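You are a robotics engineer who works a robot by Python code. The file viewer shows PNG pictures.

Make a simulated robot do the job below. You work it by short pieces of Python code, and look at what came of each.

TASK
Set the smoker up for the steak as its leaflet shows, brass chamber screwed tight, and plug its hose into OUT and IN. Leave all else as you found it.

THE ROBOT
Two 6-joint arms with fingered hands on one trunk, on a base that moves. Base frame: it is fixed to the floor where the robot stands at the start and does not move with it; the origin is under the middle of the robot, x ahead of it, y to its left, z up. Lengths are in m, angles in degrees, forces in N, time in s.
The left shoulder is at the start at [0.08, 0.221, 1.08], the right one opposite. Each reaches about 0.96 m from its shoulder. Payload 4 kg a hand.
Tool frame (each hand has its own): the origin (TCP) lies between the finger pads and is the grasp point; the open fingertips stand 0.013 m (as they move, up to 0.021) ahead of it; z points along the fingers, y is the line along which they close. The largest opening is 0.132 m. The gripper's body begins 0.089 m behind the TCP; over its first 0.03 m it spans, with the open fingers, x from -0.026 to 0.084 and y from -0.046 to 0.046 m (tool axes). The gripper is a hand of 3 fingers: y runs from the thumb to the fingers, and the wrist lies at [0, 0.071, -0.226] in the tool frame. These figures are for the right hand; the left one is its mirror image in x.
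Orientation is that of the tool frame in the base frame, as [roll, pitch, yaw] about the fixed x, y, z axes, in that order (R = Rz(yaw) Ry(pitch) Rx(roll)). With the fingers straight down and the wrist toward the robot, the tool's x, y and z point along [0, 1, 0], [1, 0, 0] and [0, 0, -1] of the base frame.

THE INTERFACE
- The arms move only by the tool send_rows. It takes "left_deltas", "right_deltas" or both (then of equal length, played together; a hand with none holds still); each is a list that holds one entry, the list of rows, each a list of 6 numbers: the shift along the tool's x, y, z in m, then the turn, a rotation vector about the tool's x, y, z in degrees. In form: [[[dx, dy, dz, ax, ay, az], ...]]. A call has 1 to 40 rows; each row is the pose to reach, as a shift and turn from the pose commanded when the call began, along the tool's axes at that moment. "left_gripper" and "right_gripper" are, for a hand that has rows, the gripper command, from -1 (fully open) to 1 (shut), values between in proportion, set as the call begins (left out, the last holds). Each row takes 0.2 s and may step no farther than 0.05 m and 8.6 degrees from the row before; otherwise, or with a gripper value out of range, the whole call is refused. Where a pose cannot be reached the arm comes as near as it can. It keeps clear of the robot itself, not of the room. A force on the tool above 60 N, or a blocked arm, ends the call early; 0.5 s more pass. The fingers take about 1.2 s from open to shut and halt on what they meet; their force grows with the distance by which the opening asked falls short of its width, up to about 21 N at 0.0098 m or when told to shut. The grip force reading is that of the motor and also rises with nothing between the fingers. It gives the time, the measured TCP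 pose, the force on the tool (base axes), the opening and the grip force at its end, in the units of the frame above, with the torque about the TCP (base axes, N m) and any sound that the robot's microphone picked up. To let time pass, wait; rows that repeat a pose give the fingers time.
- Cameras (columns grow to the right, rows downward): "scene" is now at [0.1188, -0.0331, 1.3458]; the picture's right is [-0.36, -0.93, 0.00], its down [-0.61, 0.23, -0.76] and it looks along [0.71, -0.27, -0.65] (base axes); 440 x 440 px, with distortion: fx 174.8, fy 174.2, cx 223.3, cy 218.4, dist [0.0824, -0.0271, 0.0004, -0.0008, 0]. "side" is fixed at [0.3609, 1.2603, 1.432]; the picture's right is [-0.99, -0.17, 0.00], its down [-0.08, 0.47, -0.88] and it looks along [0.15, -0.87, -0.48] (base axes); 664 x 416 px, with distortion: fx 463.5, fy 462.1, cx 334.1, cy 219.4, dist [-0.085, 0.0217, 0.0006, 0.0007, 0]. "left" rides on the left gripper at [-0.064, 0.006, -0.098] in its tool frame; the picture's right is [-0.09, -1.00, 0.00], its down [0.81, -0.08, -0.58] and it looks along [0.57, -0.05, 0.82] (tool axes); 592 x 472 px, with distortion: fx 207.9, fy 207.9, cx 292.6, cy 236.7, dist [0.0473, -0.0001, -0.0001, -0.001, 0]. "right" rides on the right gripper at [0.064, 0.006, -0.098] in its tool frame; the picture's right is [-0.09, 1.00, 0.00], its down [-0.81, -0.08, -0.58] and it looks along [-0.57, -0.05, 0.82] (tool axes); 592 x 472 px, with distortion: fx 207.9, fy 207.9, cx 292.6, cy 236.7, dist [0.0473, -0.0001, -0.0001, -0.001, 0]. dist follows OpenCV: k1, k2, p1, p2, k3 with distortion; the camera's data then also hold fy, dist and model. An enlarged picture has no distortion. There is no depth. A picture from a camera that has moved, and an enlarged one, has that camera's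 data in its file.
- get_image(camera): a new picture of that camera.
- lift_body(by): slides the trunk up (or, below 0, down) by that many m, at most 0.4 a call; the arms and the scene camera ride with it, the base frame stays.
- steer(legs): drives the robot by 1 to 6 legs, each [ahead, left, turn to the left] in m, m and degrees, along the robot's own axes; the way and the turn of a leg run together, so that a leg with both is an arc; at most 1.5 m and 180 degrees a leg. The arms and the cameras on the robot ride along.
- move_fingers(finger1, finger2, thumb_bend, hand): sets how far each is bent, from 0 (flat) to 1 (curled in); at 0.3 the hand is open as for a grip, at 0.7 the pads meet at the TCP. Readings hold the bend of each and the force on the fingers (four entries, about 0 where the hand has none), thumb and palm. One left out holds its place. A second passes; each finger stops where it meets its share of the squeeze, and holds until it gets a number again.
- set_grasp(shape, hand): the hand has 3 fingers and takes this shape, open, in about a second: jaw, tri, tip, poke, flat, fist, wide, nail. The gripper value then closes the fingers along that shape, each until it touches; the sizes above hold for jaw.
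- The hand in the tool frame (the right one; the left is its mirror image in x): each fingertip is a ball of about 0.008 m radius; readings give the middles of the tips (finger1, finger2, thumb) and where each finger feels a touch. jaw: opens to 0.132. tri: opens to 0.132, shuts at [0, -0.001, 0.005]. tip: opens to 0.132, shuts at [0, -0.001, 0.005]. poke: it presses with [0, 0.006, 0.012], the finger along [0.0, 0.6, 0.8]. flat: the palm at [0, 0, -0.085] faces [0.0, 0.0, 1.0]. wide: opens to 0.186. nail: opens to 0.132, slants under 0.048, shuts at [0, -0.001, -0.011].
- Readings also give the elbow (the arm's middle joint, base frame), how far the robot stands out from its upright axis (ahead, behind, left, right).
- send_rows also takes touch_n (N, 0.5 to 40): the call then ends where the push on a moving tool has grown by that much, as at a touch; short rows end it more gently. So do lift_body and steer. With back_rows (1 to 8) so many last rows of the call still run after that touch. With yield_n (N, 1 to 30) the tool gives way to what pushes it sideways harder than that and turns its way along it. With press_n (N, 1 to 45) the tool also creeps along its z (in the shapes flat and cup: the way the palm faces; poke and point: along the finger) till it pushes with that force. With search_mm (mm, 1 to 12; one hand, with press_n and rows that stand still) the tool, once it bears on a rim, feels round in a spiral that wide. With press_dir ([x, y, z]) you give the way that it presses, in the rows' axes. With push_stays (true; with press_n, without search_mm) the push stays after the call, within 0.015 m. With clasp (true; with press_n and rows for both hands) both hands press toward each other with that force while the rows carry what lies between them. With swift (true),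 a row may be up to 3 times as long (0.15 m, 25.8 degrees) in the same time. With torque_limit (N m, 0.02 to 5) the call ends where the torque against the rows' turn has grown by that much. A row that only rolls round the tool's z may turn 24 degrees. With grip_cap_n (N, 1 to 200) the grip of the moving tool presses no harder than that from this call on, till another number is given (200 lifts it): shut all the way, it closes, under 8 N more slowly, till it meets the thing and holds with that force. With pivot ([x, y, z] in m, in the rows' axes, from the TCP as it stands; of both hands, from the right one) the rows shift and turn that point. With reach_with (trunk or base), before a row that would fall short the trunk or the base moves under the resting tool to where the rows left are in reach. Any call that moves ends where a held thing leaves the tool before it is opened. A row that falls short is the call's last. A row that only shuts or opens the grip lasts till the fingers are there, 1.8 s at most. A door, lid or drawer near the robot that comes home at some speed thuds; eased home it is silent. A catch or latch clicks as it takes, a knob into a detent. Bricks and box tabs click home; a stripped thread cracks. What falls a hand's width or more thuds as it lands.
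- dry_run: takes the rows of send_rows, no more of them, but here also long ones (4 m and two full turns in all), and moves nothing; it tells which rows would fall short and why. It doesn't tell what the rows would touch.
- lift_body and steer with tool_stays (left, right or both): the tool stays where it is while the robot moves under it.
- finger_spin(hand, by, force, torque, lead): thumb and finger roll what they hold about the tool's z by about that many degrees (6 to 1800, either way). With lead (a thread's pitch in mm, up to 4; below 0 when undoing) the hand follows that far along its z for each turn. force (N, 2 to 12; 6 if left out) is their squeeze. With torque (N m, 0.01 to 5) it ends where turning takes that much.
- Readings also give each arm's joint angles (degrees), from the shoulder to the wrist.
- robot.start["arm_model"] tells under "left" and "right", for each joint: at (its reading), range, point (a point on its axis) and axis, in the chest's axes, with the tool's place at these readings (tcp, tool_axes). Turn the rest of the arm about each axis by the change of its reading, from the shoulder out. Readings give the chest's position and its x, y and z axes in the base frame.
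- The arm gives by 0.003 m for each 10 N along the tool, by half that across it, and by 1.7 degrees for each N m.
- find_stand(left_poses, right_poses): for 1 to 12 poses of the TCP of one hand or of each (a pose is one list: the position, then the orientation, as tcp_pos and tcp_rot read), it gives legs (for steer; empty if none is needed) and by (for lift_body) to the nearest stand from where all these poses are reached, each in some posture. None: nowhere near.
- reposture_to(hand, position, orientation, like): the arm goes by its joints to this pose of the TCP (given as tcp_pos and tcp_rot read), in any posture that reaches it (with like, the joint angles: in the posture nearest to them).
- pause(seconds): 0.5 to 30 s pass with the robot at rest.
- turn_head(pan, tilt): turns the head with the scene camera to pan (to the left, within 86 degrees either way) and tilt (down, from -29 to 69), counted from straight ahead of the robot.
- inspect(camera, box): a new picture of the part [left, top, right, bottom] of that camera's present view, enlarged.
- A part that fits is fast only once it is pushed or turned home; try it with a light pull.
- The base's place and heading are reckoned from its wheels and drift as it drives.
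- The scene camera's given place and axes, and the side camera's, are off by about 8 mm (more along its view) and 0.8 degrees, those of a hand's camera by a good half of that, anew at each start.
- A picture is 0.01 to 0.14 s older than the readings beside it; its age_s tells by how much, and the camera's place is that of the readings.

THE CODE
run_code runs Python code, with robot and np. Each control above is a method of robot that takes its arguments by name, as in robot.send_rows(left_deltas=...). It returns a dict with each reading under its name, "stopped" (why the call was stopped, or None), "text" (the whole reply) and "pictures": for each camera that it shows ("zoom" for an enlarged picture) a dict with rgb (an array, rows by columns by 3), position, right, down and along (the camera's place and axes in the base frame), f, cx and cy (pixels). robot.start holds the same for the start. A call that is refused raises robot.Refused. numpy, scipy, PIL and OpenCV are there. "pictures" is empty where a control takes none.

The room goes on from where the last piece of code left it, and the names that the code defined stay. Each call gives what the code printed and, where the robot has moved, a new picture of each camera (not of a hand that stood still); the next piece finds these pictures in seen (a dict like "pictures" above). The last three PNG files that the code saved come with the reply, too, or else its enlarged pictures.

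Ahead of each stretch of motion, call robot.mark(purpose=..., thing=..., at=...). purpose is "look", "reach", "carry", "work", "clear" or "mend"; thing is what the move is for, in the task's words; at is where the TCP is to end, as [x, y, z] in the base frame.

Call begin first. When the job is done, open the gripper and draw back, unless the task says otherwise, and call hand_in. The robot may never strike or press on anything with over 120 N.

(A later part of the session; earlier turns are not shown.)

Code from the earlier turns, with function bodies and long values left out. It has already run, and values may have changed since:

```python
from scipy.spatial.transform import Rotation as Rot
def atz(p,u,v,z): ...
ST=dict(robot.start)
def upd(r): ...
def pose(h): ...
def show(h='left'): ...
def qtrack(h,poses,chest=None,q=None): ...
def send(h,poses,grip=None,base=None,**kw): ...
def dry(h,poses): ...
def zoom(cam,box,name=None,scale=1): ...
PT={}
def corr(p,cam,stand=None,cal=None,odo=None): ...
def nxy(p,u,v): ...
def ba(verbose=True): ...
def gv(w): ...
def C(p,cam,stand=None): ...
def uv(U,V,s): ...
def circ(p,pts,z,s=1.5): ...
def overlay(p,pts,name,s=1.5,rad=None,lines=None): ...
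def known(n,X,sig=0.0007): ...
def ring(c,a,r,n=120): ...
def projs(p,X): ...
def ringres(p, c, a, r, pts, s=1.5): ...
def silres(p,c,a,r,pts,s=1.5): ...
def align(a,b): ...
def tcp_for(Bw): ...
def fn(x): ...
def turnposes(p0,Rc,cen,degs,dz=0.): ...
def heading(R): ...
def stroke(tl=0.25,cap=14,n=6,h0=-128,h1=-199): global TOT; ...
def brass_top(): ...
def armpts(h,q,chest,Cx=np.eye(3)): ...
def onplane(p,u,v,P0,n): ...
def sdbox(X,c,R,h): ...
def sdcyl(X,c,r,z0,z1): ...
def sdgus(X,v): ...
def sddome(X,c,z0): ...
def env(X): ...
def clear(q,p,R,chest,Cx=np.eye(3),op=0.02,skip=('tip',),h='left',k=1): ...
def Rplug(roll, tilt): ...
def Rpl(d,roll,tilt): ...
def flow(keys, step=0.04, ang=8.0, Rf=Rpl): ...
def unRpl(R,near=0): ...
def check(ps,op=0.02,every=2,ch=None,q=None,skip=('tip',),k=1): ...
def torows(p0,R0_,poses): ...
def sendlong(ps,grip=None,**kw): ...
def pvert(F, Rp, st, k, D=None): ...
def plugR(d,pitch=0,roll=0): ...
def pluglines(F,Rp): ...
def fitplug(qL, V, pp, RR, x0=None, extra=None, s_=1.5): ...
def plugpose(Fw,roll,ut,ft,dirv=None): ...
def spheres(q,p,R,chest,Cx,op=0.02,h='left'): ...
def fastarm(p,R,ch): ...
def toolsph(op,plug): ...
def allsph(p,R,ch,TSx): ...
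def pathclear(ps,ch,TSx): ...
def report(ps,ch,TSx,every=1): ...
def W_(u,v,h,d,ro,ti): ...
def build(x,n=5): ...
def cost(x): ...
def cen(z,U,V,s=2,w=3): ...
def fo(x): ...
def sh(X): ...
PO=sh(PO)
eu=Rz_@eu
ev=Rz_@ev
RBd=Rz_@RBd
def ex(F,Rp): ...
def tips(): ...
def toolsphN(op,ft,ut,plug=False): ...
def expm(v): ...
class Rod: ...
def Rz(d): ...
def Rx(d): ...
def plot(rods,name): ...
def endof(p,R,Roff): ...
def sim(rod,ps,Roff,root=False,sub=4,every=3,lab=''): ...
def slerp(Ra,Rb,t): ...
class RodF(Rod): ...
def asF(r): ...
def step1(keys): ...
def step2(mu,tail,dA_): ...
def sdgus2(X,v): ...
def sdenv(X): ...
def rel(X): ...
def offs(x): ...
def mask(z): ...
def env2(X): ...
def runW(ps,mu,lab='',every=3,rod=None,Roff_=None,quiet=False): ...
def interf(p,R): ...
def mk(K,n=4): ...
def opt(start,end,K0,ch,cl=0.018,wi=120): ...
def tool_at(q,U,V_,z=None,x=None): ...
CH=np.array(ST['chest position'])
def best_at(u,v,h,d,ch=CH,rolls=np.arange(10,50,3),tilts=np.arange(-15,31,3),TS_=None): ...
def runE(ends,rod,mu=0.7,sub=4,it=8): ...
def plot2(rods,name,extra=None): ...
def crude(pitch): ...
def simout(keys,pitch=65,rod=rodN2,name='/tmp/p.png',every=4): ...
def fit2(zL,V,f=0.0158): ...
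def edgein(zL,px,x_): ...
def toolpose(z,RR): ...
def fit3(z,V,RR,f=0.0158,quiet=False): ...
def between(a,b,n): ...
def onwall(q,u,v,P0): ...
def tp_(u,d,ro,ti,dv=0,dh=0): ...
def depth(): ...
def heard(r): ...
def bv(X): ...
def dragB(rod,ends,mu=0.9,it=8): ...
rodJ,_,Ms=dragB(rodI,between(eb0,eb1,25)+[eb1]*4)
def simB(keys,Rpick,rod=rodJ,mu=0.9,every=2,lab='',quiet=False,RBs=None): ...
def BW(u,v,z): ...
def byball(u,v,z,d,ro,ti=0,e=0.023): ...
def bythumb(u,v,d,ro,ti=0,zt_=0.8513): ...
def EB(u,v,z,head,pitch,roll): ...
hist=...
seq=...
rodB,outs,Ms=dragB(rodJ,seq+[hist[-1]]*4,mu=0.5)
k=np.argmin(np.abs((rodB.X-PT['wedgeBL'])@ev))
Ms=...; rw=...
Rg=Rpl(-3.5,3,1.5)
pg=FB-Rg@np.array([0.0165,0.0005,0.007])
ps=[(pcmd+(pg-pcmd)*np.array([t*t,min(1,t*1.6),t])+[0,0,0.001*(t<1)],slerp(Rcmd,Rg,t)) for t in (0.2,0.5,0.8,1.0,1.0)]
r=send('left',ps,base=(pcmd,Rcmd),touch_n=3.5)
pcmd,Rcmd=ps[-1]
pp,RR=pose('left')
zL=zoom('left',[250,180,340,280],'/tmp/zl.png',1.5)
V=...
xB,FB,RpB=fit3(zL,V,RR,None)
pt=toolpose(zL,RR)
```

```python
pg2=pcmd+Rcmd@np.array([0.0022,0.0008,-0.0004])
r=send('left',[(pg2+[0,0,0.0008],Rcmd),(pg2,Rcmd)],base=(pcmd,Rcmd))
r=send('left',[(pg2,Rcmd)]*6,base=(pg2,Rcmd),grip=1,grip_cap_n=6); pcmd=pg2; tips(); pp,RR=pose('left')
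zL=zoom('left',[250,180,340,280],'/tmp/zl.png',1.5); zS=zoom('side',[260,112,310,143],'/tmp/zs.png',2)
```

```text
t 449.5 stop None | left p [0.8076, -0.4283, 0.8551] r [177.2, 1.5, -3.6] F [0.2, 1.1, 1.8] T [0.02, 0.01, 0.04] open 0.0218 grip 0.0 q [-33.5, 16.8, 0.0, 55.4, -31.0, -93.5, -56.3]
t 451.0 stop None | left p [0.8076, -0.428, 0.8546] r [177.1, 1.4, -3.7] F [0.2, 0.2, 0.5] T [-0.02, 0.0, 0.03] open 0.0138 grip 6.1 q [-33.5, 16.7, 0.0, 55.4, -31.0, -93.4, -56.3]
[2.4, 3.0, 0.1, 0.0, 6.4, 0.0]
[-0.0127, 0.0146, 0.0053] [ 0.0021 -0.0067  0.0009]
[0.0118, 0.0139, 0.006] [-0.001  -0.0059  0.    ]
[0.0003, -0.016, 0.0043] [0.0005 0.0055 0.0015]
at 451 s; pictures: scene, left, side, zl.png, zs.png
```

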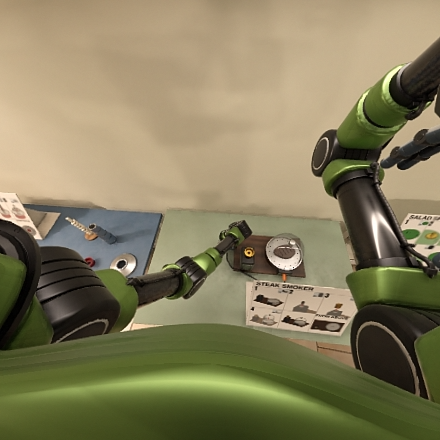

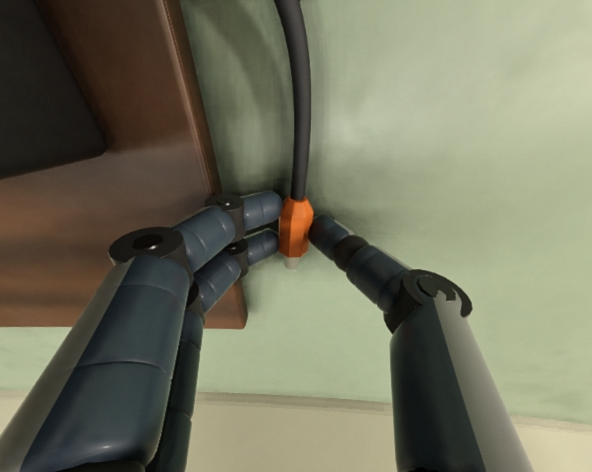

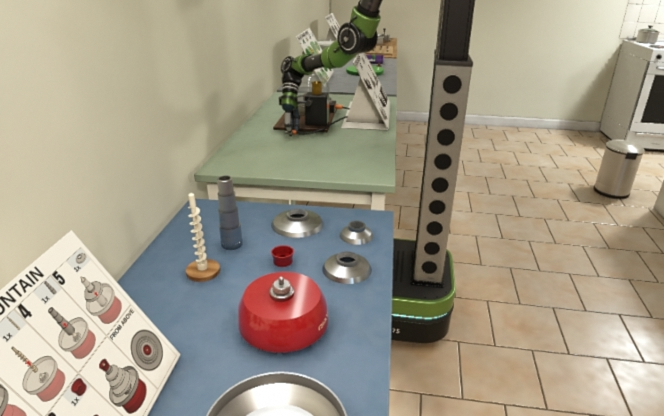

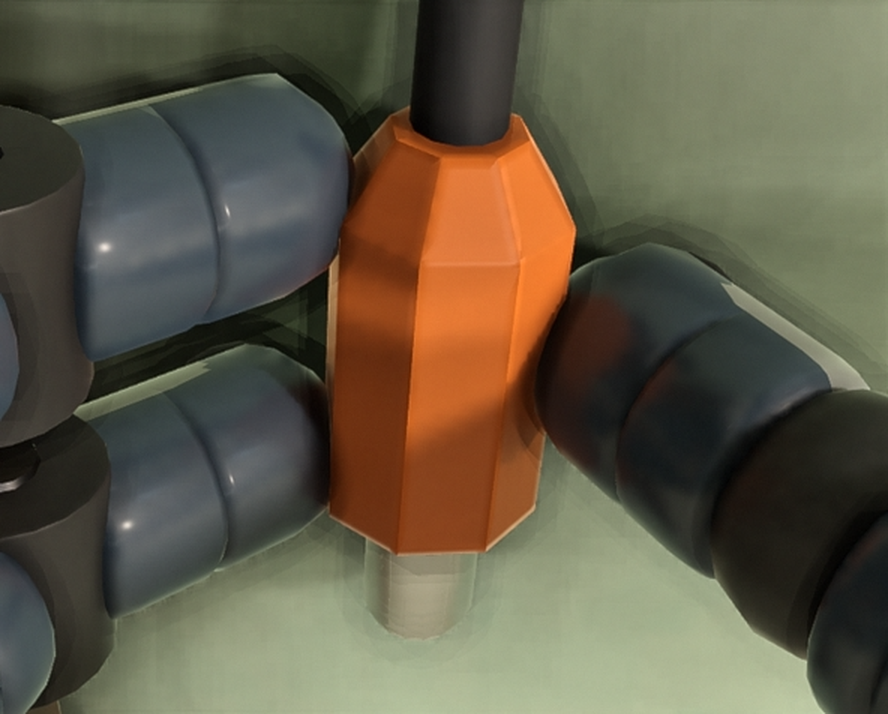

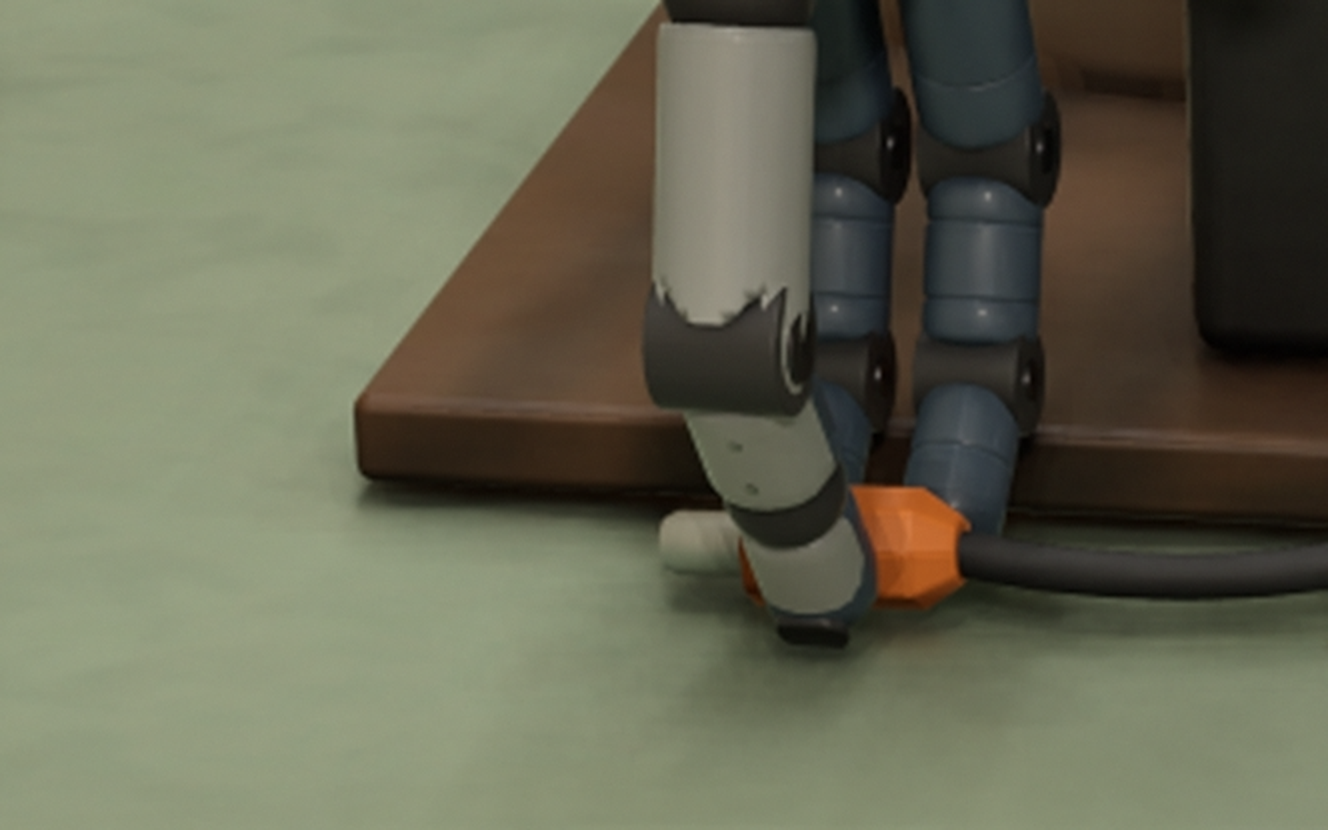

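```python
V={('f',-2):(331,514),('f',-1):(396,553),('f',1):(485,551),('f',2):(537,507),('r',-2):(341,236),('r',-1):(419,264),('r',1):(520,261),('r',2):(576,230),('t',-1):(440,157),('t',1):(500,156),('t',2):(529,139),('t',-2):(394,138),('t',-3):(391,117),('t',3):(522,118)}
for f_ in (0.0154,None): xB,FB,RpB=fit3(zL,V,RR,f_)
pt=toolpose(zL,RR); print(bv(FB),Rot.from_matrix(RpB).as_euler('xyz',degrees=True).round(1),'tcp',pt.round(4))
```

```text
plug in tool [ 0.0154 -0.0018  0.0076] [-7.4  1.7  1.6] res 3.7
  balls on the flats (along, side, up) mm [[-27.9, -14.4, -0.1], [-3.9, -15.1, 0.5], [-15.1, 14.9, 5.3]]
plug in tool [ 0.0159 -0.0018  0.0081] [-7.4  1.   1.6] res 3.5
  balls on the flats (along, side, up) mm [[-28.3, -14.5, 0.8], [-4.4, -15.2, 1.1], [-15.6, 14.8, 6.0]]
[0.1514 0.0372 0.8464] [-10.3   2.5  -2.2] tcp [ 0.8073 -0.4292  0.855 ]
at 451 s; pictures: none, as the robot has not moved
```

```python
Ran=Rpl(0,20,3); Fa=BW(0.158,-0.002,0.856+0.0089); pc_=Fa-Ran@np.array([0.0156,-0.0018,0.0078]); ph=pc_-Ran[:,2]*0.005
ps=[(pcmd+[0,0,0.006],Rcmd)]+flow([[*(pcmd+[0,0,0.006]),*unRpl(Rcmd,0)],[0.809,-0.433,0.876,-2.5,9,2],[0.812,-0.452,0.883,-1,16,2.7],[*ph,0,20,3]],step=0.014,ang=5)
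Dm,j6,D,en,sn=pathclear(ps,CH,toolsph(0.017,False)); print(np.delete(Dm,en.index('table'),0).min(2).min(0).round(3),ph.round(4))
robot.mark(purpose='carry',thing='hose plug for OUT, seated deeper in the fingers on the board edge',at=pc_.round(4).tolist())
r=send('left',ps,base=(pcmd,Rcmd)); pcmd,Rcmd=ps[-1]; tips(); pp,RR=pose('left')
zL=zoom('left',[250,180,340,280],'/tmp/zl.png',1.5); zS=zoom('side',[260,105,310,136],'/tmp/zs.png',2)
```

```text
[0.026 0.028 0.028 0.024 0.023 0.024] [ 0.8164 -0.4648  0.8783]
t 452.7 stop None | left p [0.8166, -0.4654, 0.8768] r [160.2, 2.5, -1.1] F [0.2, -0.7, -1.0] T [0.02, 0.0, -0.02] open 0.0138 grip 5.9 q [-28.7, 14.3, 0.0, 64.1, -16.7, -90.2, -60.9]
[2.1, 3.1, 0.1, 0.0, 5.2, 0.0]
[-0.0127, 0.0146, 0.0053] [ 0.0011 -0.0076 -0.0014]
[0.0118, 0.0139, 0.006] [-0.0001 -0.0052 -0.0003]
[0.0003, -0.016, 0.0043] [-0.0007  0.0067 -0.0002]
at 453 s; pictures: scene, left, side, zl.png, zs.png
```

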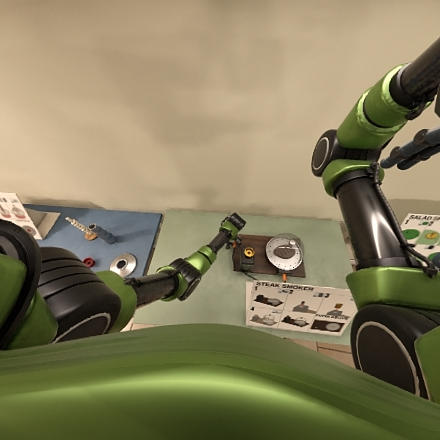

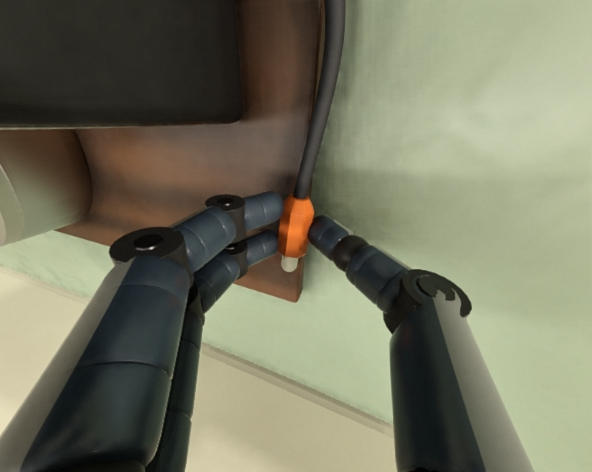

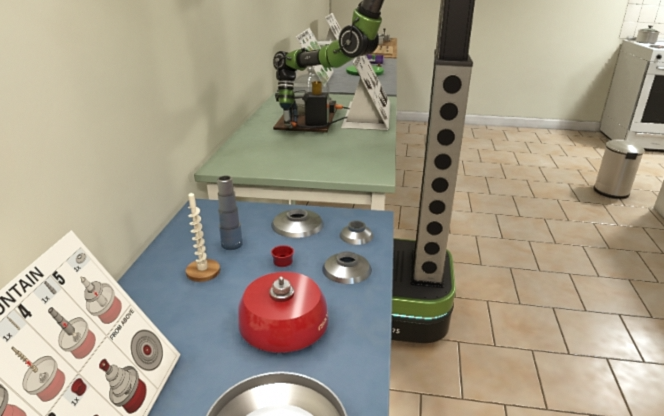

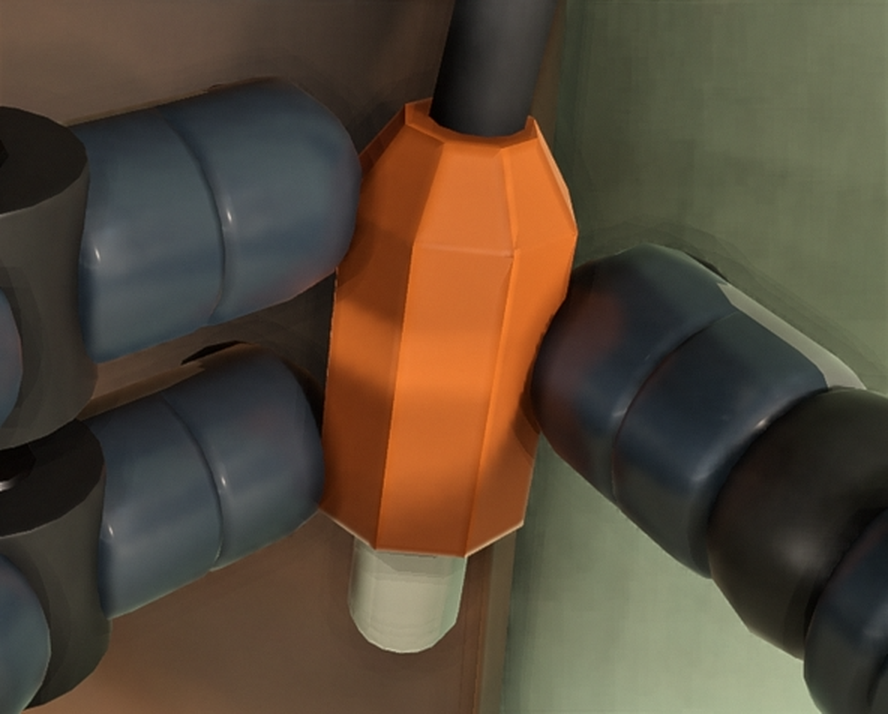

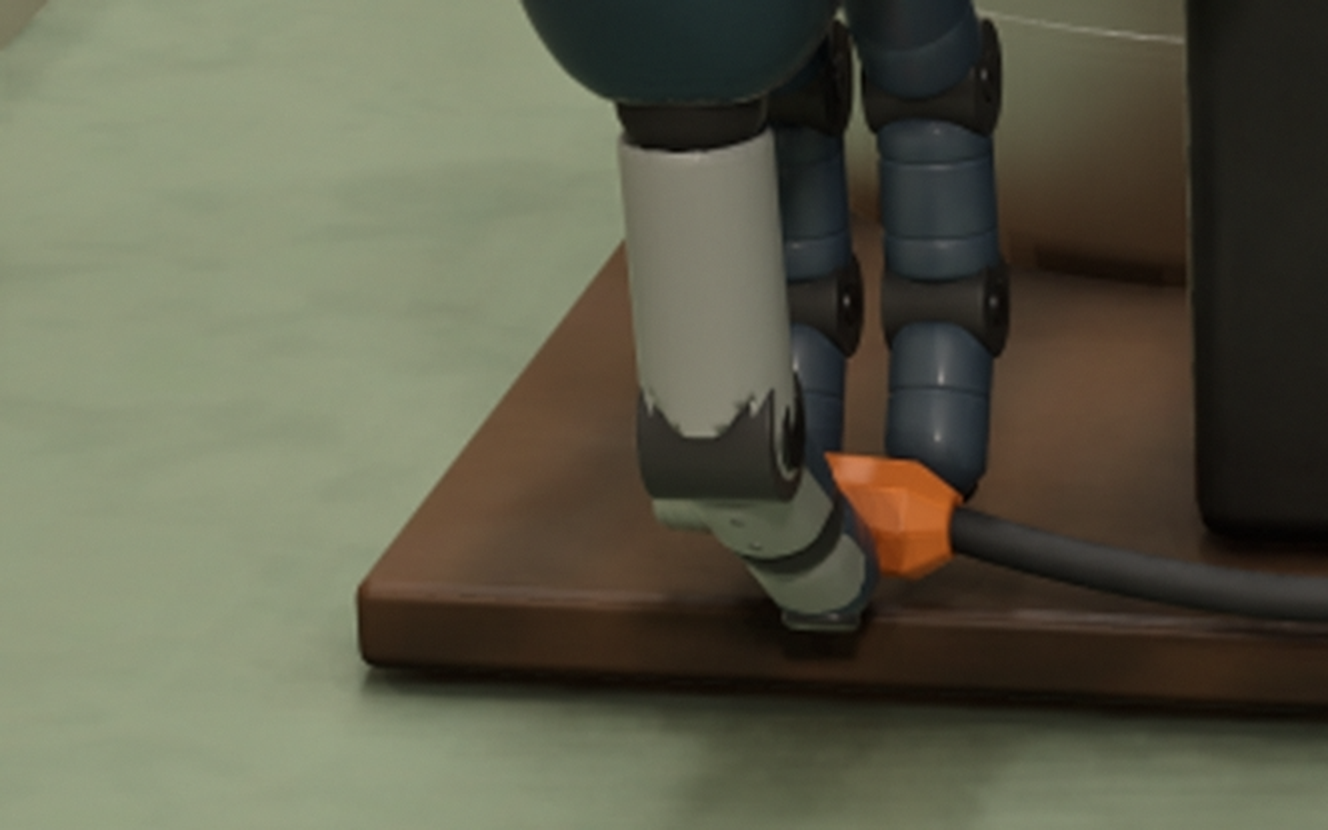

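```python
V={('f',-2):(320,509),('f',-1):(375,549),('f',1):(465,557),('f',2):(523,523),('r',-1):(414,245),('r',1):(515,252),('r',2):(577,232),('t',-1):(444,141),('t',1):(505,146),('t',2):(539,137),('t',3):(537,118),('t',-2):(407,122),('t',-3):(406,103)}
for f_ in (None,0.0155): xB,FB,RpB=fit3(zL,V,RR,f_)
pt=toolpose(zL,RR); print(bv(FB),Rot.from_matrix(RpB).as_euler('xyz',degrees=True).round(1),'tcp',pt.round(4))
E_=atz(C(zL,'left'),*uv(476,690,1.5),0.856); print(bv(E_)); E_=E_-eu*((E_-FB)@eu+0.013); print('edge in plug frame',((E_-FB)@RpB*1000).round(1))
```

```text
plug in tool [ 0.016  -0.0009  0.0074] [-0.7 -4.  -1.3] res 2.6
  balls on the flats (along, side, up) mm [[-27.4, -15.7, 4.1], [-3.5, -15.1, 2.5], [-16.1, 14.6, 4.9]]
plug in tool [ 0.0155 -0.0009  0.0068] [-0.7 -3.2 -1.3] res 2.7
  balls on the flats (along, side, up) mm [[-27.0, -15.6, 3.1], [-3.1, -15.1, 1.8], [-15.6, 14.6, 4.1]]
[ 0.1583 -0.0003  0.8712] [-20.6  -0.9  -1.2] tcp [ 0.8164 -0.4643  0.8787]
[0.1919 0.0019 0.856 ]
edge in plug frame [-13.4   6.6 -13.6]
at 453 s; pictures: none, as the robot has not moved
```

```python
Rc_=Rpl(2.5,20,3); zt=Rc_[:,2]; yt=Rc_[:,1]; xt=Rc_[:,0]
pn=pcmd-Rcmd[:,1]*0.0052
r=send('left',[(pcmd+(pn-pcmd)*0.6,slerp(Rcmd,Rc_,0.6)),(pn,Rc_)]+[(pn+zt*d,Rc_) for d in (0.002,0.004,0.006,0.008,0.010)],base=(pcmd,Rcmd),touch_n=2); p1c,RR=pose('left'); print('touch',(Rc_.T@(p1c-pn)).round(4)); tips()
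zL=zoom('left',[250,180,340,280],'/tmp/zl.png',1.5)
```

```text
t 457.9 stop stopped in row 6 (left hand): the force on the tool changed by as much as was asked; the commanded pose now lies on the row's line, as far along as the tool got | left p [0.816, -0.4618, 0.871] r [160.3, 2.6, 1.3] F [-0.9, -0.5, 0.4] T [-0.02, -0.03, -0.05] open 0.0146 grip 5.7 q [-28.3, 14.4, 0.0, 63.0, -16.3, -89.9, -58.7]
touch [-0.0002 -0.0001  0.0058]
[2.4, 3.9, 0.0, 0.0, 6.1, 0.1]
[-0.0127, 0.0146, 0.0053] [ 0.0019 -0.0074 -0.0012]
[0.0127, 0.0142, 0.006] [-0.0005 -0.0063 -0.0011]
[0.0003, -0.016, 0.0043] [ 0.0001  0.0072 -0.0005]
at 458 s; pictures: scene, left, side, zl.png
```

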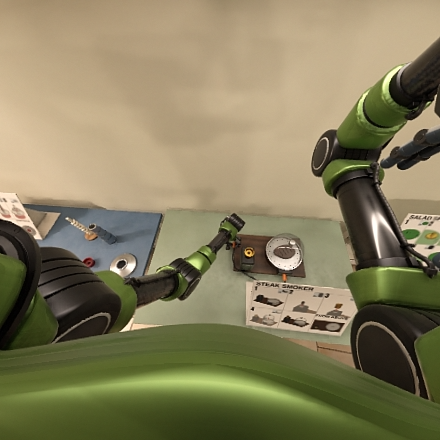

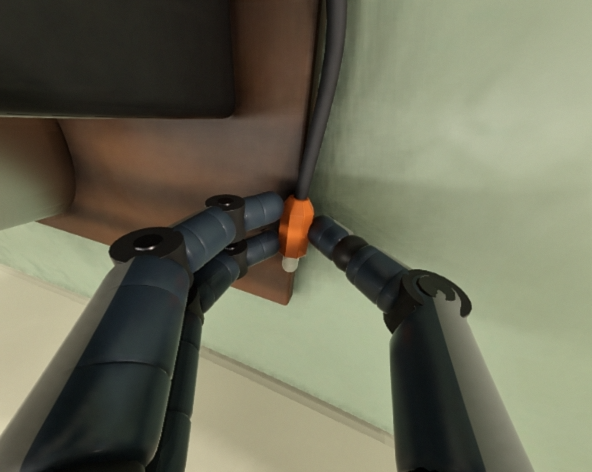

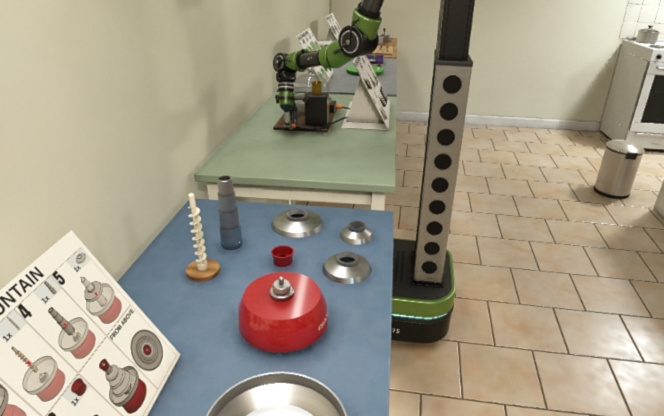

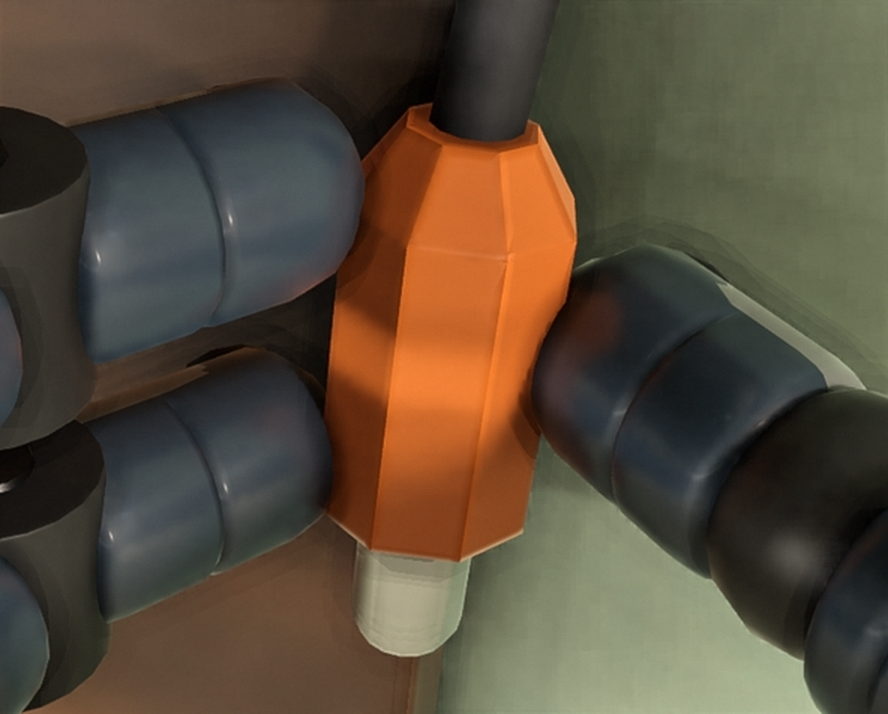

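```python
V={('f',-2):(326,512),('f',-1):(369,550),('f',1):(459,561),('f',2):(523,532),('r',-1):(407,245),('r',1):(509,254),('r',2):(576,240),('t',-1):(440,144),('t',1):(501,152),('t',2):(538,144),('t',3):(539,124),('t',-2):(406,126),('t',-3):(409,108)}
xB,FB,RpB=fit3(zL,V,RR,0.0155); pb_=toolpose(zL,RR)
E_=atz(C(zL,'left'),*uv(413,690,1.5),0.856); E_=E_-eu*((E_-FB)@eu+0.013); print('edge in plug frame',((E_-FB)@RpB*1000).round(1))
dv=zt-yt*0.2+xt*0.2
r=send('left',[(p1c,Rc_)]+[(p1c+dv*d,Rc_) for d in (0.002,0.0036,0.0046,0.0046,0.0046)],base=(p1c,Rc_),grip=1,grip_cap_n=3.2); p2,RR=pose('left'); print('depth',(Rc_.T@(p2-pb_)).round(4),'F',(RR.T@np.array(ST['left_wrist_force'])).round(1)); tips()
pc2=p1c+dv*0.0046
zL=zoom('left',[250,180,340,280],'/tmp/zl.png',1.5); print((Rc_.T@(toolpose(zL,RR)-pb_)).round(4)); zS=zoom('side',[260,105,310,136],'/tmp/zs.png',2)
```

```text
plug in tool [ 0.0155 -0.0013  0.0062] [ 3.7 -3.1 -0.8] res 4.8
  balls on the flats (along, side, up) mm [[-27.2, -15.2, 3.7], [-3.2, -14.9, 2.4], [-15.6, 15.0, 2.3]]
edge in plug frame [-13.1   0.7  -9. ]
t 462.5 stop None | left p [0.8184, -0.4624, 0.869] r [160.2, 2.7, 1.3] F [-1.3, 0.2, 4.4] T [0.03, -0.02, -0.04] open 0.0144 grip 3.2 q [-28.2, 14.9, 0.0, 61.8, -16.2, -89.1, -58.7]
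depth [ 0.0023 -0.0005  0.0029] F [-1.5  1.3 -4.2]
[1.5, 3.5, 0.1, 0.0, 3.4, 0.0]
[-0.0121, 0.0145, 0.0054] [ 0.0013 -0.0069 -0.0004]
[0.0118, 0.0146, 0.0061] [ 0.     -0.0053 -0.0011]
[0.0, -0.0152, 0.0031] [-0.0002  0.0074  0.0009]
[ 0.0012 -0.0016  0.0018]
at 463 s; pictures: scene, side, zl.png, zs.png
```

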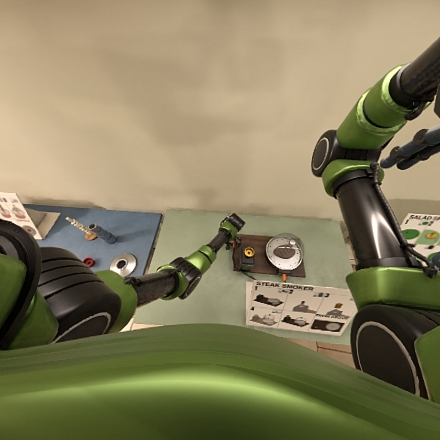

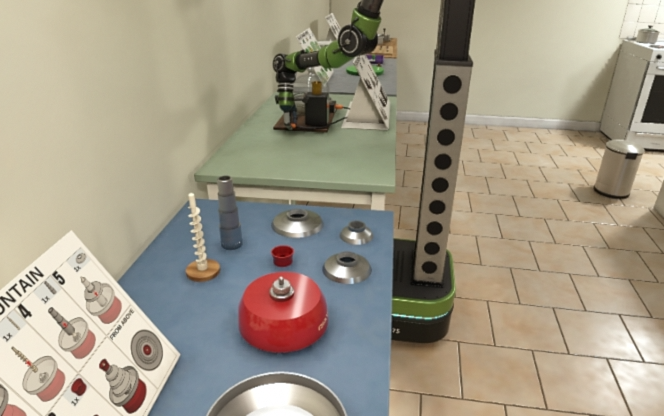

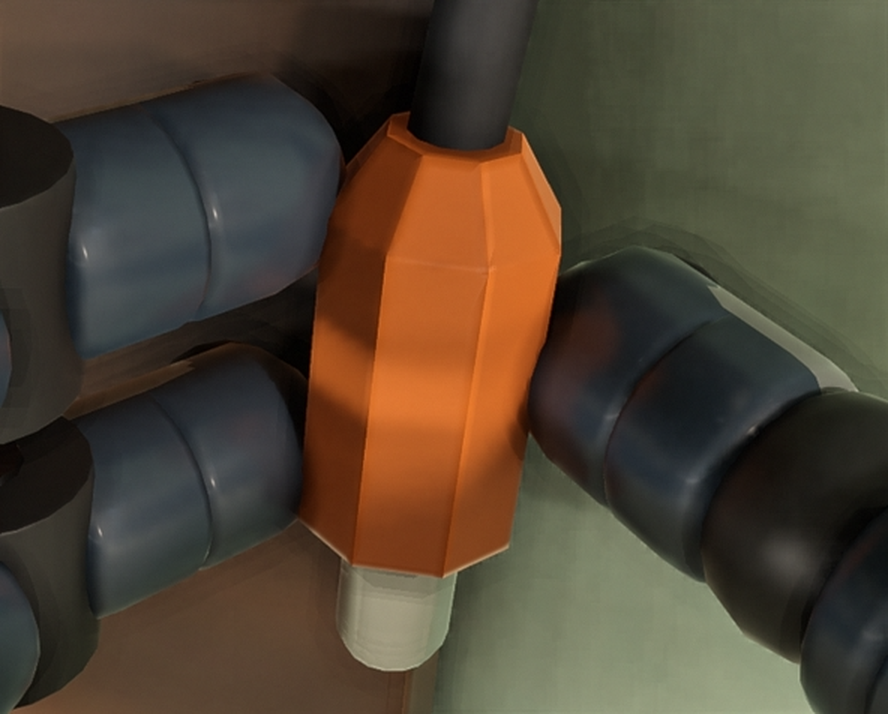

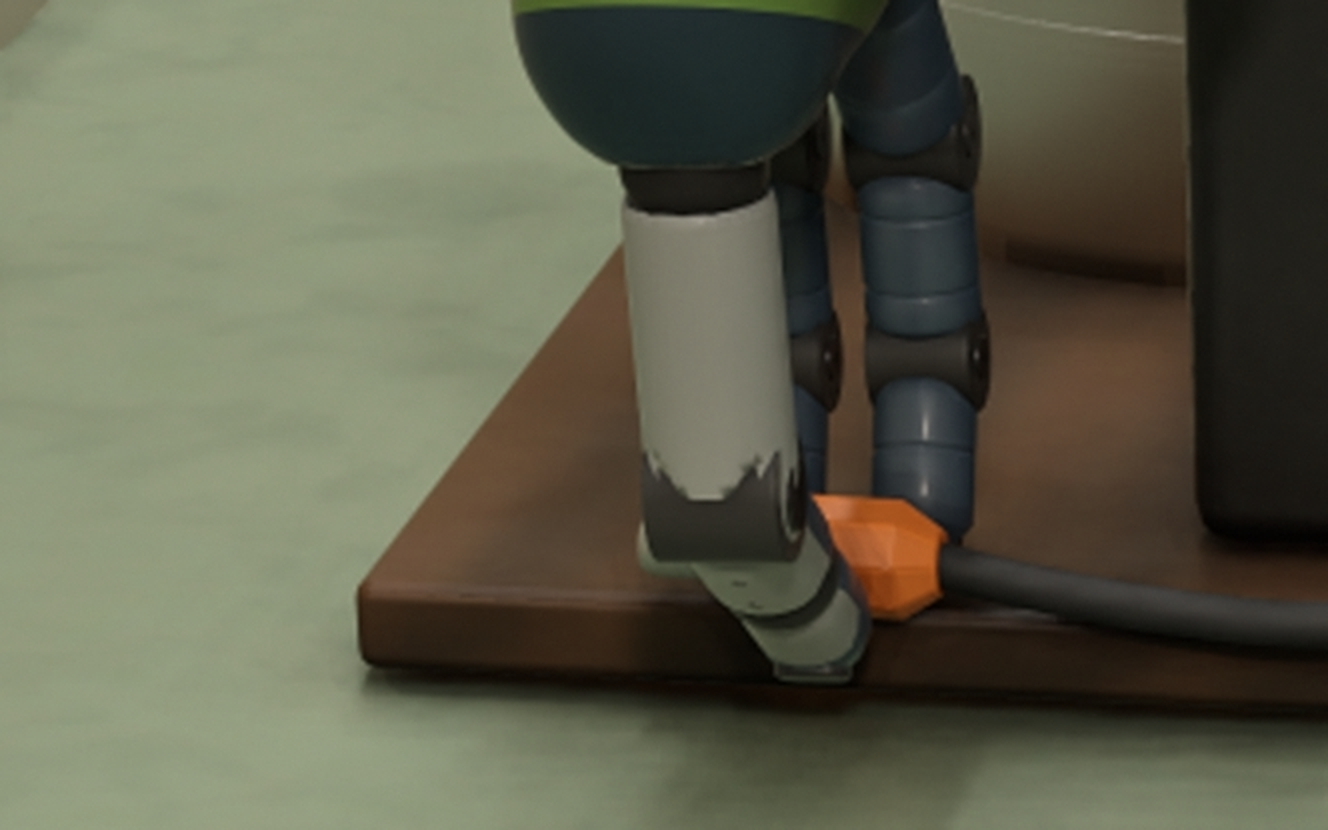

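```python
V={('f',-2):(302,520),('f',-1):(351,565),('f',1):(443,577),('f',2):(509,547),('r',-1):(387,257),('r',1):(492,268),('r',2):(561,254),('r',3):(561,210),('t',-1):(421,152),('t',1):(482,161),('t',2):(522,154),('t',3):(524,134),('t',-2):(387,133),('t',-3):(391,115)}
for f_ in (None,0.0155): xB,FB,RpB=fit3(zL,V,RR,f_)
eNow=(FB-RpB[:,0]*0.033,RpB)
rodC,_,Ms=dragB(rodB,between(hist[-1],EB(0.155,0.02,0.875,0,0,-18),5)+between(EB(0.155,0.02,0.875,0,0,-18),eNow,5)+[eNow]*3,mu=0.5); print(Ms[-1].round(3))
pp,RR=pose('left'); OO={}
for nm,mid in {'low':[[0.80,-0.445,0.89,2,20,3],[0.735,-0.425,0.91,2,22,3],[0.665,-0.44,0.925,2,24,3],[0.628,-0.485,0.93,2,24,3]],
               'high':[[0.80,-0.445,0.895,2,20,3],[0.735,-0.425,0.94,2,24,8],[0.665,-0.445,0.965,-3,26,10],[0.632,-0.495,0.955,-3,26,8]]}.items():
    keys=[[*pp,*unRpl(RR,0)]]+mid+[[0.630,-0.530,0.928,2.4,24,3],[0.646,-0.535,0.926,2.4,24,3],[0.664,-0.534,0.925,2.4,24,3]]
    for mu in (0.4,0.9):
        OO[nm,mu]=simB(keys,RR,rod=rodC,mu=mu,lab=nm+str(mu),every=3,RBs=rodC.R[-1].copy())
    ps=OO[nm,mu][3]; Dm,j6,D,en,sn=pathclear(ps,CH,toolsph(0.017,False)); m=Dm.min(2); print(m.min(0).round(3),[en[k] for k in m.argmin(0)],j6.round())
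plot2([v[1][-1] for v in OO.values()]+[v[1][-5] for v in OO.values()],'/tmp/p.png')
```

```text
plug in tool [0.0164 0.0003 0.0045] [ 4.5 -3.9 -1.2] res 3.2
  balls on the flats (along, side, up) mm [[-28.1, -15.4, 2.7], [-4.1, -15.1, 1.0], [-16.6, 14.8, 0.7]]
plug in tool [0.0155 0.0004 0.0036] [ 4.3 -2.5 -1.1] res 4.3
  balls on the flats (along, side, up) mm [[-27.2, -15.5, 0.9], [-3.3, -15.1, -0.2], [-15.8, 14.7, -0.7]]
[ 0.251  0.281 -0.246  0.004 -0.008 -0.023]
low0.4 0 [ 0.814 -0.457  0.876] [ 2. 20.  3.] M [ 5.  5. 25.] F [ 0.16 -0.29  0.17]
low0.4 3 [ 0.768 -0.431  0.902] [ 2. 21.  3.] M [ 8.  5. 19.] F [ 0.27 -0.32  0.11]
low0.4 6 [ 0.711 -0.427  0.916] [ 2. 23.  3.] M [ 9.  0. 21.] F [ 0.31 -0.46 -0.01]
low0.4 9 [ 0.655 -0.446  0.926] [ 2. 24.  3.] M [  8. -10.  23.] F [ 0.27 -0.59 -0.15]
low0.4 12 [ 0.628 -0.496  0.93 ] [ 2. 24.  3.] M [ -1. -28.  28.] F [ 0.18 -0.72 -0.27]
low0.4 15 [ 0.654 -0.535  0.925] [ 2. 24.  3.] M [ -9. -32.  25.] F [ 0.37 -0.44 -0.08]
low0.4 16 [ 0.664 -0.534  0.925] [ 2. 24.  3.] M [ -7. -30.  20.] F [ 0.28 -0.43 -0.  ]
low0.9 0 [ 0.814 -0.457  0.876] [ 2. 20.  3.] M [ 5.  5. 27.] F [ 0.23 -0.31  0.16]
low0.9 3 [ 0.768 -0.431  0.902] [ 2. 21.  3.] M [ 8.  4. 21.] F [ 0.28 -0.34  0.09]
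low0.9 6 [ 0.711 -0.427  0.916] [ 2. 23.  3.] M [ 9. -1. 24.] F [ 0.31 -0.49 -0.03]
low0.9 9 [ 0.655 -0.446  0.926] [ 2. 24.  3.] M [  8. -11.  27.] F [ 0.26 -0.62 -0.17]
low0.9 12 [ 0.628 -0.496  0.93 ] [ 2. 24.  3.] M [  0. -29.  33.] F [ 0.15 -0.74 -0.31]
low0.9 15 [ 0.654 -0.535  0.925] [ 2. 24.  3.] M [-33.   1.  49.] F [-0.96 -2.42  1.62]
low0.9 16 [ 0.664 -0.534  0.925] [ 2. 24.  3.] M [ -8. -33.  37.] F [ 0.55 -0.59 -0.07]
[ 0.012  0.021  0.022  0.029  0.035  0.037  0.036  0.034  0.029  0.022  0.019  0.023  0.025  0.025  0.02   0.001 -0.009] ['table', 'smoker', 'smoker', 'smoker', 'smoker', 'smoker', 'smoker', 'smoker', 'smoker', 'smoker', 'smoker', 'smoker', 'smoker', 'smoker', 'smoker', 'smoker', 'smoker'] [ 91.  94.  96.  97.  98.  99. 100. 100. 101. 102. 103. 104. 104. 105. 105. 104. 104.]
high0.4 0 [ 0.814 -0.457  0.876] [ 2. 20.  3.] M [ 5.  6. 25.] F [ 0.15 -0.29  0.17]
high0.4 3 [ 0.776 -0.434  0.915] [ 2. 21.  5.] M [ 9.  8. 16.] F [ 0.23 -0.26  0.13]
high0.4 6 [ 0.725 -0.426  0.945] [ 2. 24.  8.] M [13. 11.  8.] F [ 0.26 -0.27  0.09]
high0.4 9 [ 0.671 -0.442  0.964] [-3. 26. 10.] M [16.  9.  5.] F [ 0.27 -0.35 -0.03]
high0.4 12 [ 0.634 -0.486  0.958] [-3. 26.  9.] M [ 10. -16.  19.] F [ 0.16 -0.57 -0.31]
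high0.4 15 [ 0.634 -0.533  0.927] [ 2. 24.  3.] M [-10. -24.  13.] F [ 0.81  0.66 -0.1 ]
high0.4 17 [ 0.664 -0.534  0.925] [ 2. 24.  3.] M [ -7. -30.  21.] F [ 0.29 -0.45  0.  ]
high0.9 0 [ 0.814 -0.457  0.876] [ 2. 20.  3.] M [ 5.  6. 27.] F [ 0.22 -0.31  0.16]
high0.9 3 [ 0.776 -0.434  0.915] [ 2. 21.  5.] M [ 9.  7. 18.] F [ 0.24 -0.28  0.12]
high0.9 6 [ 0.725 -0.426  0.945] [ 2. 24.  8.] M [13. 10. 10.] F [ 0.27 -0.29  0.07]
high0.9 9 [ 0.671 -0.442  0.964] [-3. 26. 10.] M [16.  8.  7.] F [ 0.26 -0.37 -0.05]
high0.9 12 [ 0.634 -0.486  0.958] [-3. 26.  9.] M [ 11. -17.  22.] F [ 0.14 -0.57 -0.32]
high0.9 15 [ 0.634 -0.533  0.927] [ 2. 24.  3.] M [ -7. -41.  41.] F [ 0.12 -0.84 -0.37]
high0.9 17 [ 0.664 -0.534  0.925] [ 2. 24.  3.] M [ -9. -42.  45.] F [ 0.4  -0.86 -0.18]
[ 0.012  0.022  0.021  0.027  0.033  0.037  0.039  0.039  0.036  0.029  0.02   0.018  0.024  0.025  0.024  0.02   0.001 -0.009] ['table', 'smoker', 'smoker', 'smoker', 'smoker', 'smoker', 'smoker', 'smoker', 'smoker', 'smoker', 'smoker', 'smoker', 'smoker', 'smoker', 'smoker', 'smoker', 'smoker', 'smoker'] [ 91.  94.  97. 100. 102. 104. 106. 107. 109. 110. 110. 110. 109. 108. 106. 105. 104. 104.]
at 463 s; pictures: p.png
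```

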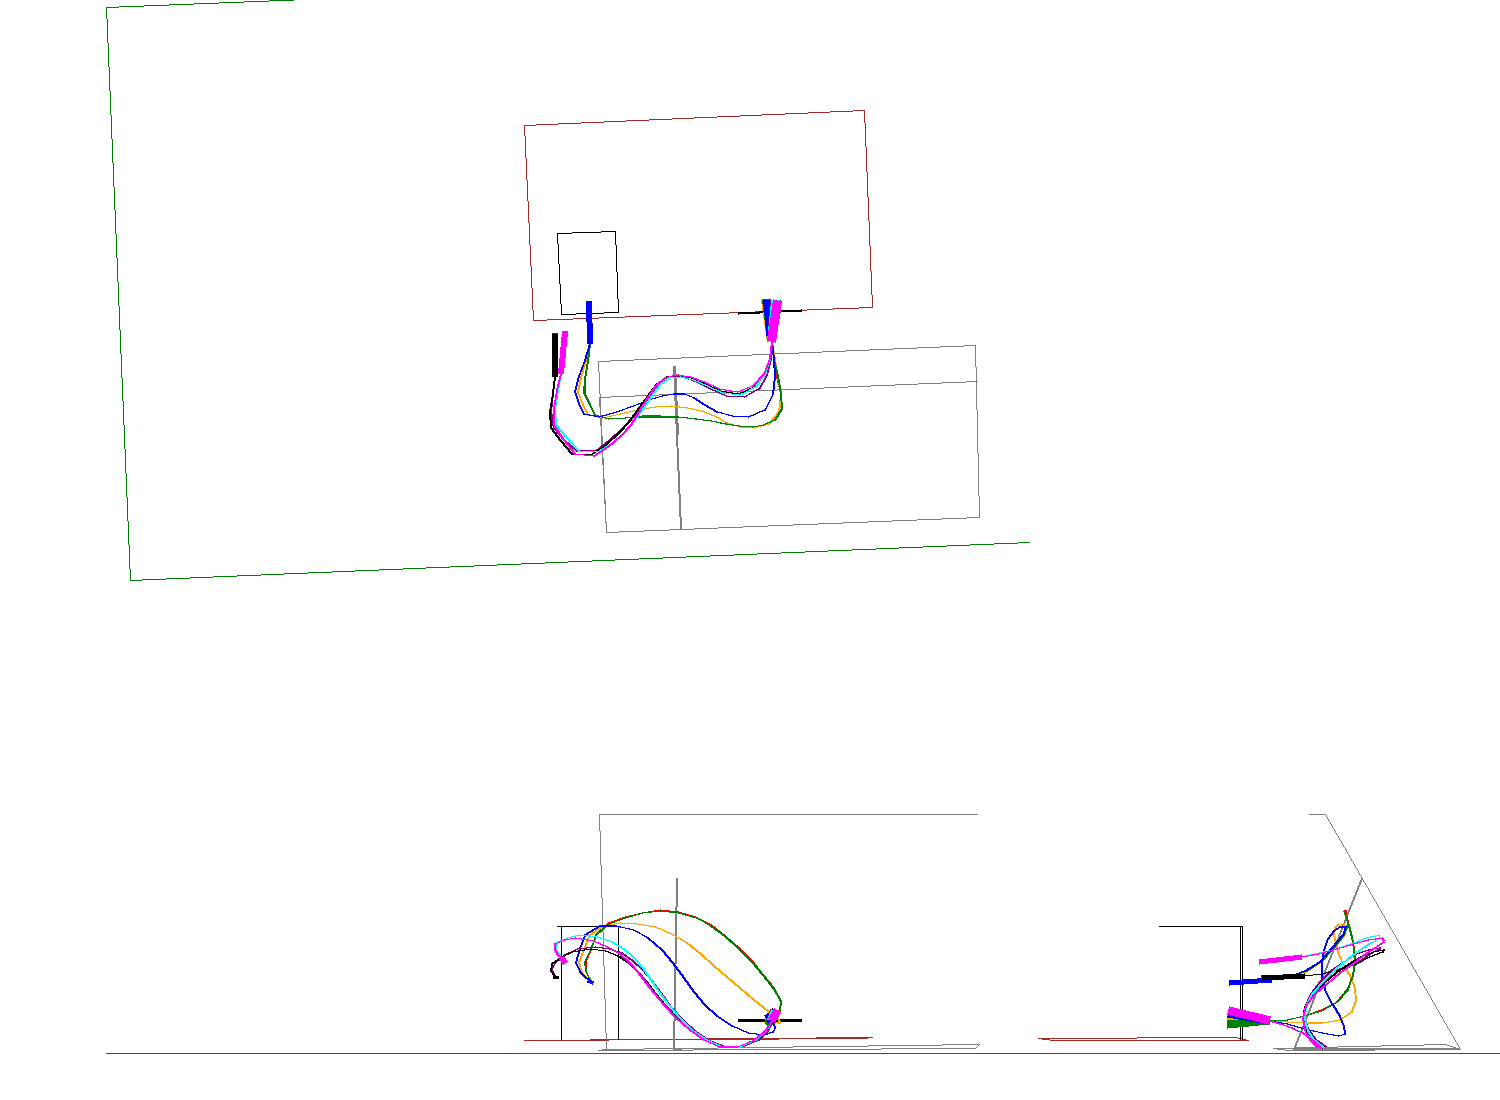

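```python
pu=p1c+dv*0.003
PO_=PO+eu*0.0005
def WO(u,v,h,d,ro,ti): return [*(PO_+RBd@np.array([u,v,h])),d,ro,ti]
keys=[[*pu,2.5,20,3],[*(pu-zt*0.012),2.5,20,3],[0.795,-0.44,0.895,2,20,3],[0.735,-0.425,0.912,2,22,3],[0.668,-0.44,0.926,1,24,3],[0.631,-0.483,0.932,0,24,3],WO(-0.05,0.008,0.006,-0.5,24,1.5),WO(-0.0445,0.0,0.0035,-0.5,24,0)]
ps=flow(keys,step=0.03,ang=7); Dm,j6,D,en,sn=pathclear(ps,CH,toolsph(0.017,True)); m=Dm.min(2); print(m.min(0).round(3),[en[k] for k in m.argmin(0)],j6.max())
report([(np.array(WO(-0.017,0,0.003,0,0,0)[:3]),Rpl(-1,24,-3))],CH,[s for s in toolsph(0.017,False) if s[0]!='finger'])
r=dry('left',ps)
if 'every row is in reach' in r['text']:
    r=send('left',[(pu,Rc_)]*5,base=(pc2,Rc_),grip=1,grip_cap_n=200); tips()
    if ST['left_finger_force']>17:
        robot.mark(purpose='carry',thing='hose plug to OUT',at=np.round(WO(-0.017,0,0.003,0,0,0)[:3],4).tolist())
        r=send('left',ps,base=(pu,Rc_)); tips(); pcmd,Rcmd=ps[-1]; print(heard(r))
zL=zoom('left',[250,195,340,305],'/tmp/zl.png',1.5); zS=zoom('side',[290,55,390,150],'/tmp/zs.png',1.5)
```

```text
[0.017 0.023 0.029 0.036 0.036 0.031 0.021 0.019 0.019 0.018 0.012] ['table', 'smoker', 'smoker', 'smoker', 'smoker', 'smoker', 'smoker', 'smoker', 'smoker', 'smoker', 'smoker'] 104.20927542135699
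0 [-0.01   0.2    0.047] [-1. 24. -3.] j6 100 D 0.546 [('brass', 'palm', 0.017), ('smoker', 'palm', 0.024), ('leaf', 'wrist', 0.032)]
every row is in reach
left fingertips at the last pose, as now bent (base frame): [[0.625, -0.553, 0.925], [0.649, -0.553, 0.924], [0.637, -0.525, 0.914]]
t 463.6 stop None | left p [0.8177, -0.462, 0.8692] r [160.2, 2.7, 1.4] F [0.2, 0.9, 0.0] T [-0.01, 0.01, -0.02] open 0.0135 grip 20.8 q [-28.3, 14.8, 0.0, 61.9, -16.3, -89.3, -58.5]
[8.3, 10.9, 0.0, 0.0, 19.7, 0.0]
[-0.0114, 0.0144, 0.0049] [ 0.0001 -0.007  -0.0007]
[0.0121, 0.0139, 0.0048] [-0.0001 -0.0049  0.    ]
[0.0002, -0.0135, 0.003] [-0.0003  0.0053  0.0001]
t 466.4 stop None | left p [0.6372, -0.5343, 0.9262] r [156.1, 0.0, -0.9] F [-0.6, 0.6, 0.2] T [0.03, 0.02, -0.08] open 0.0135 grip 20.7 q [-52.1, -5.2, 0.0, 95.5, -10.3, -102.9, -39.7]
[8.9, 10.9, 0.0, 0.0, 20.0, 0.1]
[-0.0114, 0.0144, 0.0049] [ 0.0012 -0.0062 -0.0005]
[0.0121, 0.0139, 0.0048] [-0.0005 -0.0049  0.0001]
[0.0002, -0.0135, 0.003] [0.0001 0.0055 0.0008]
[]
at 467 s; pictures: scene, left, side, zl.png, zs.png
```

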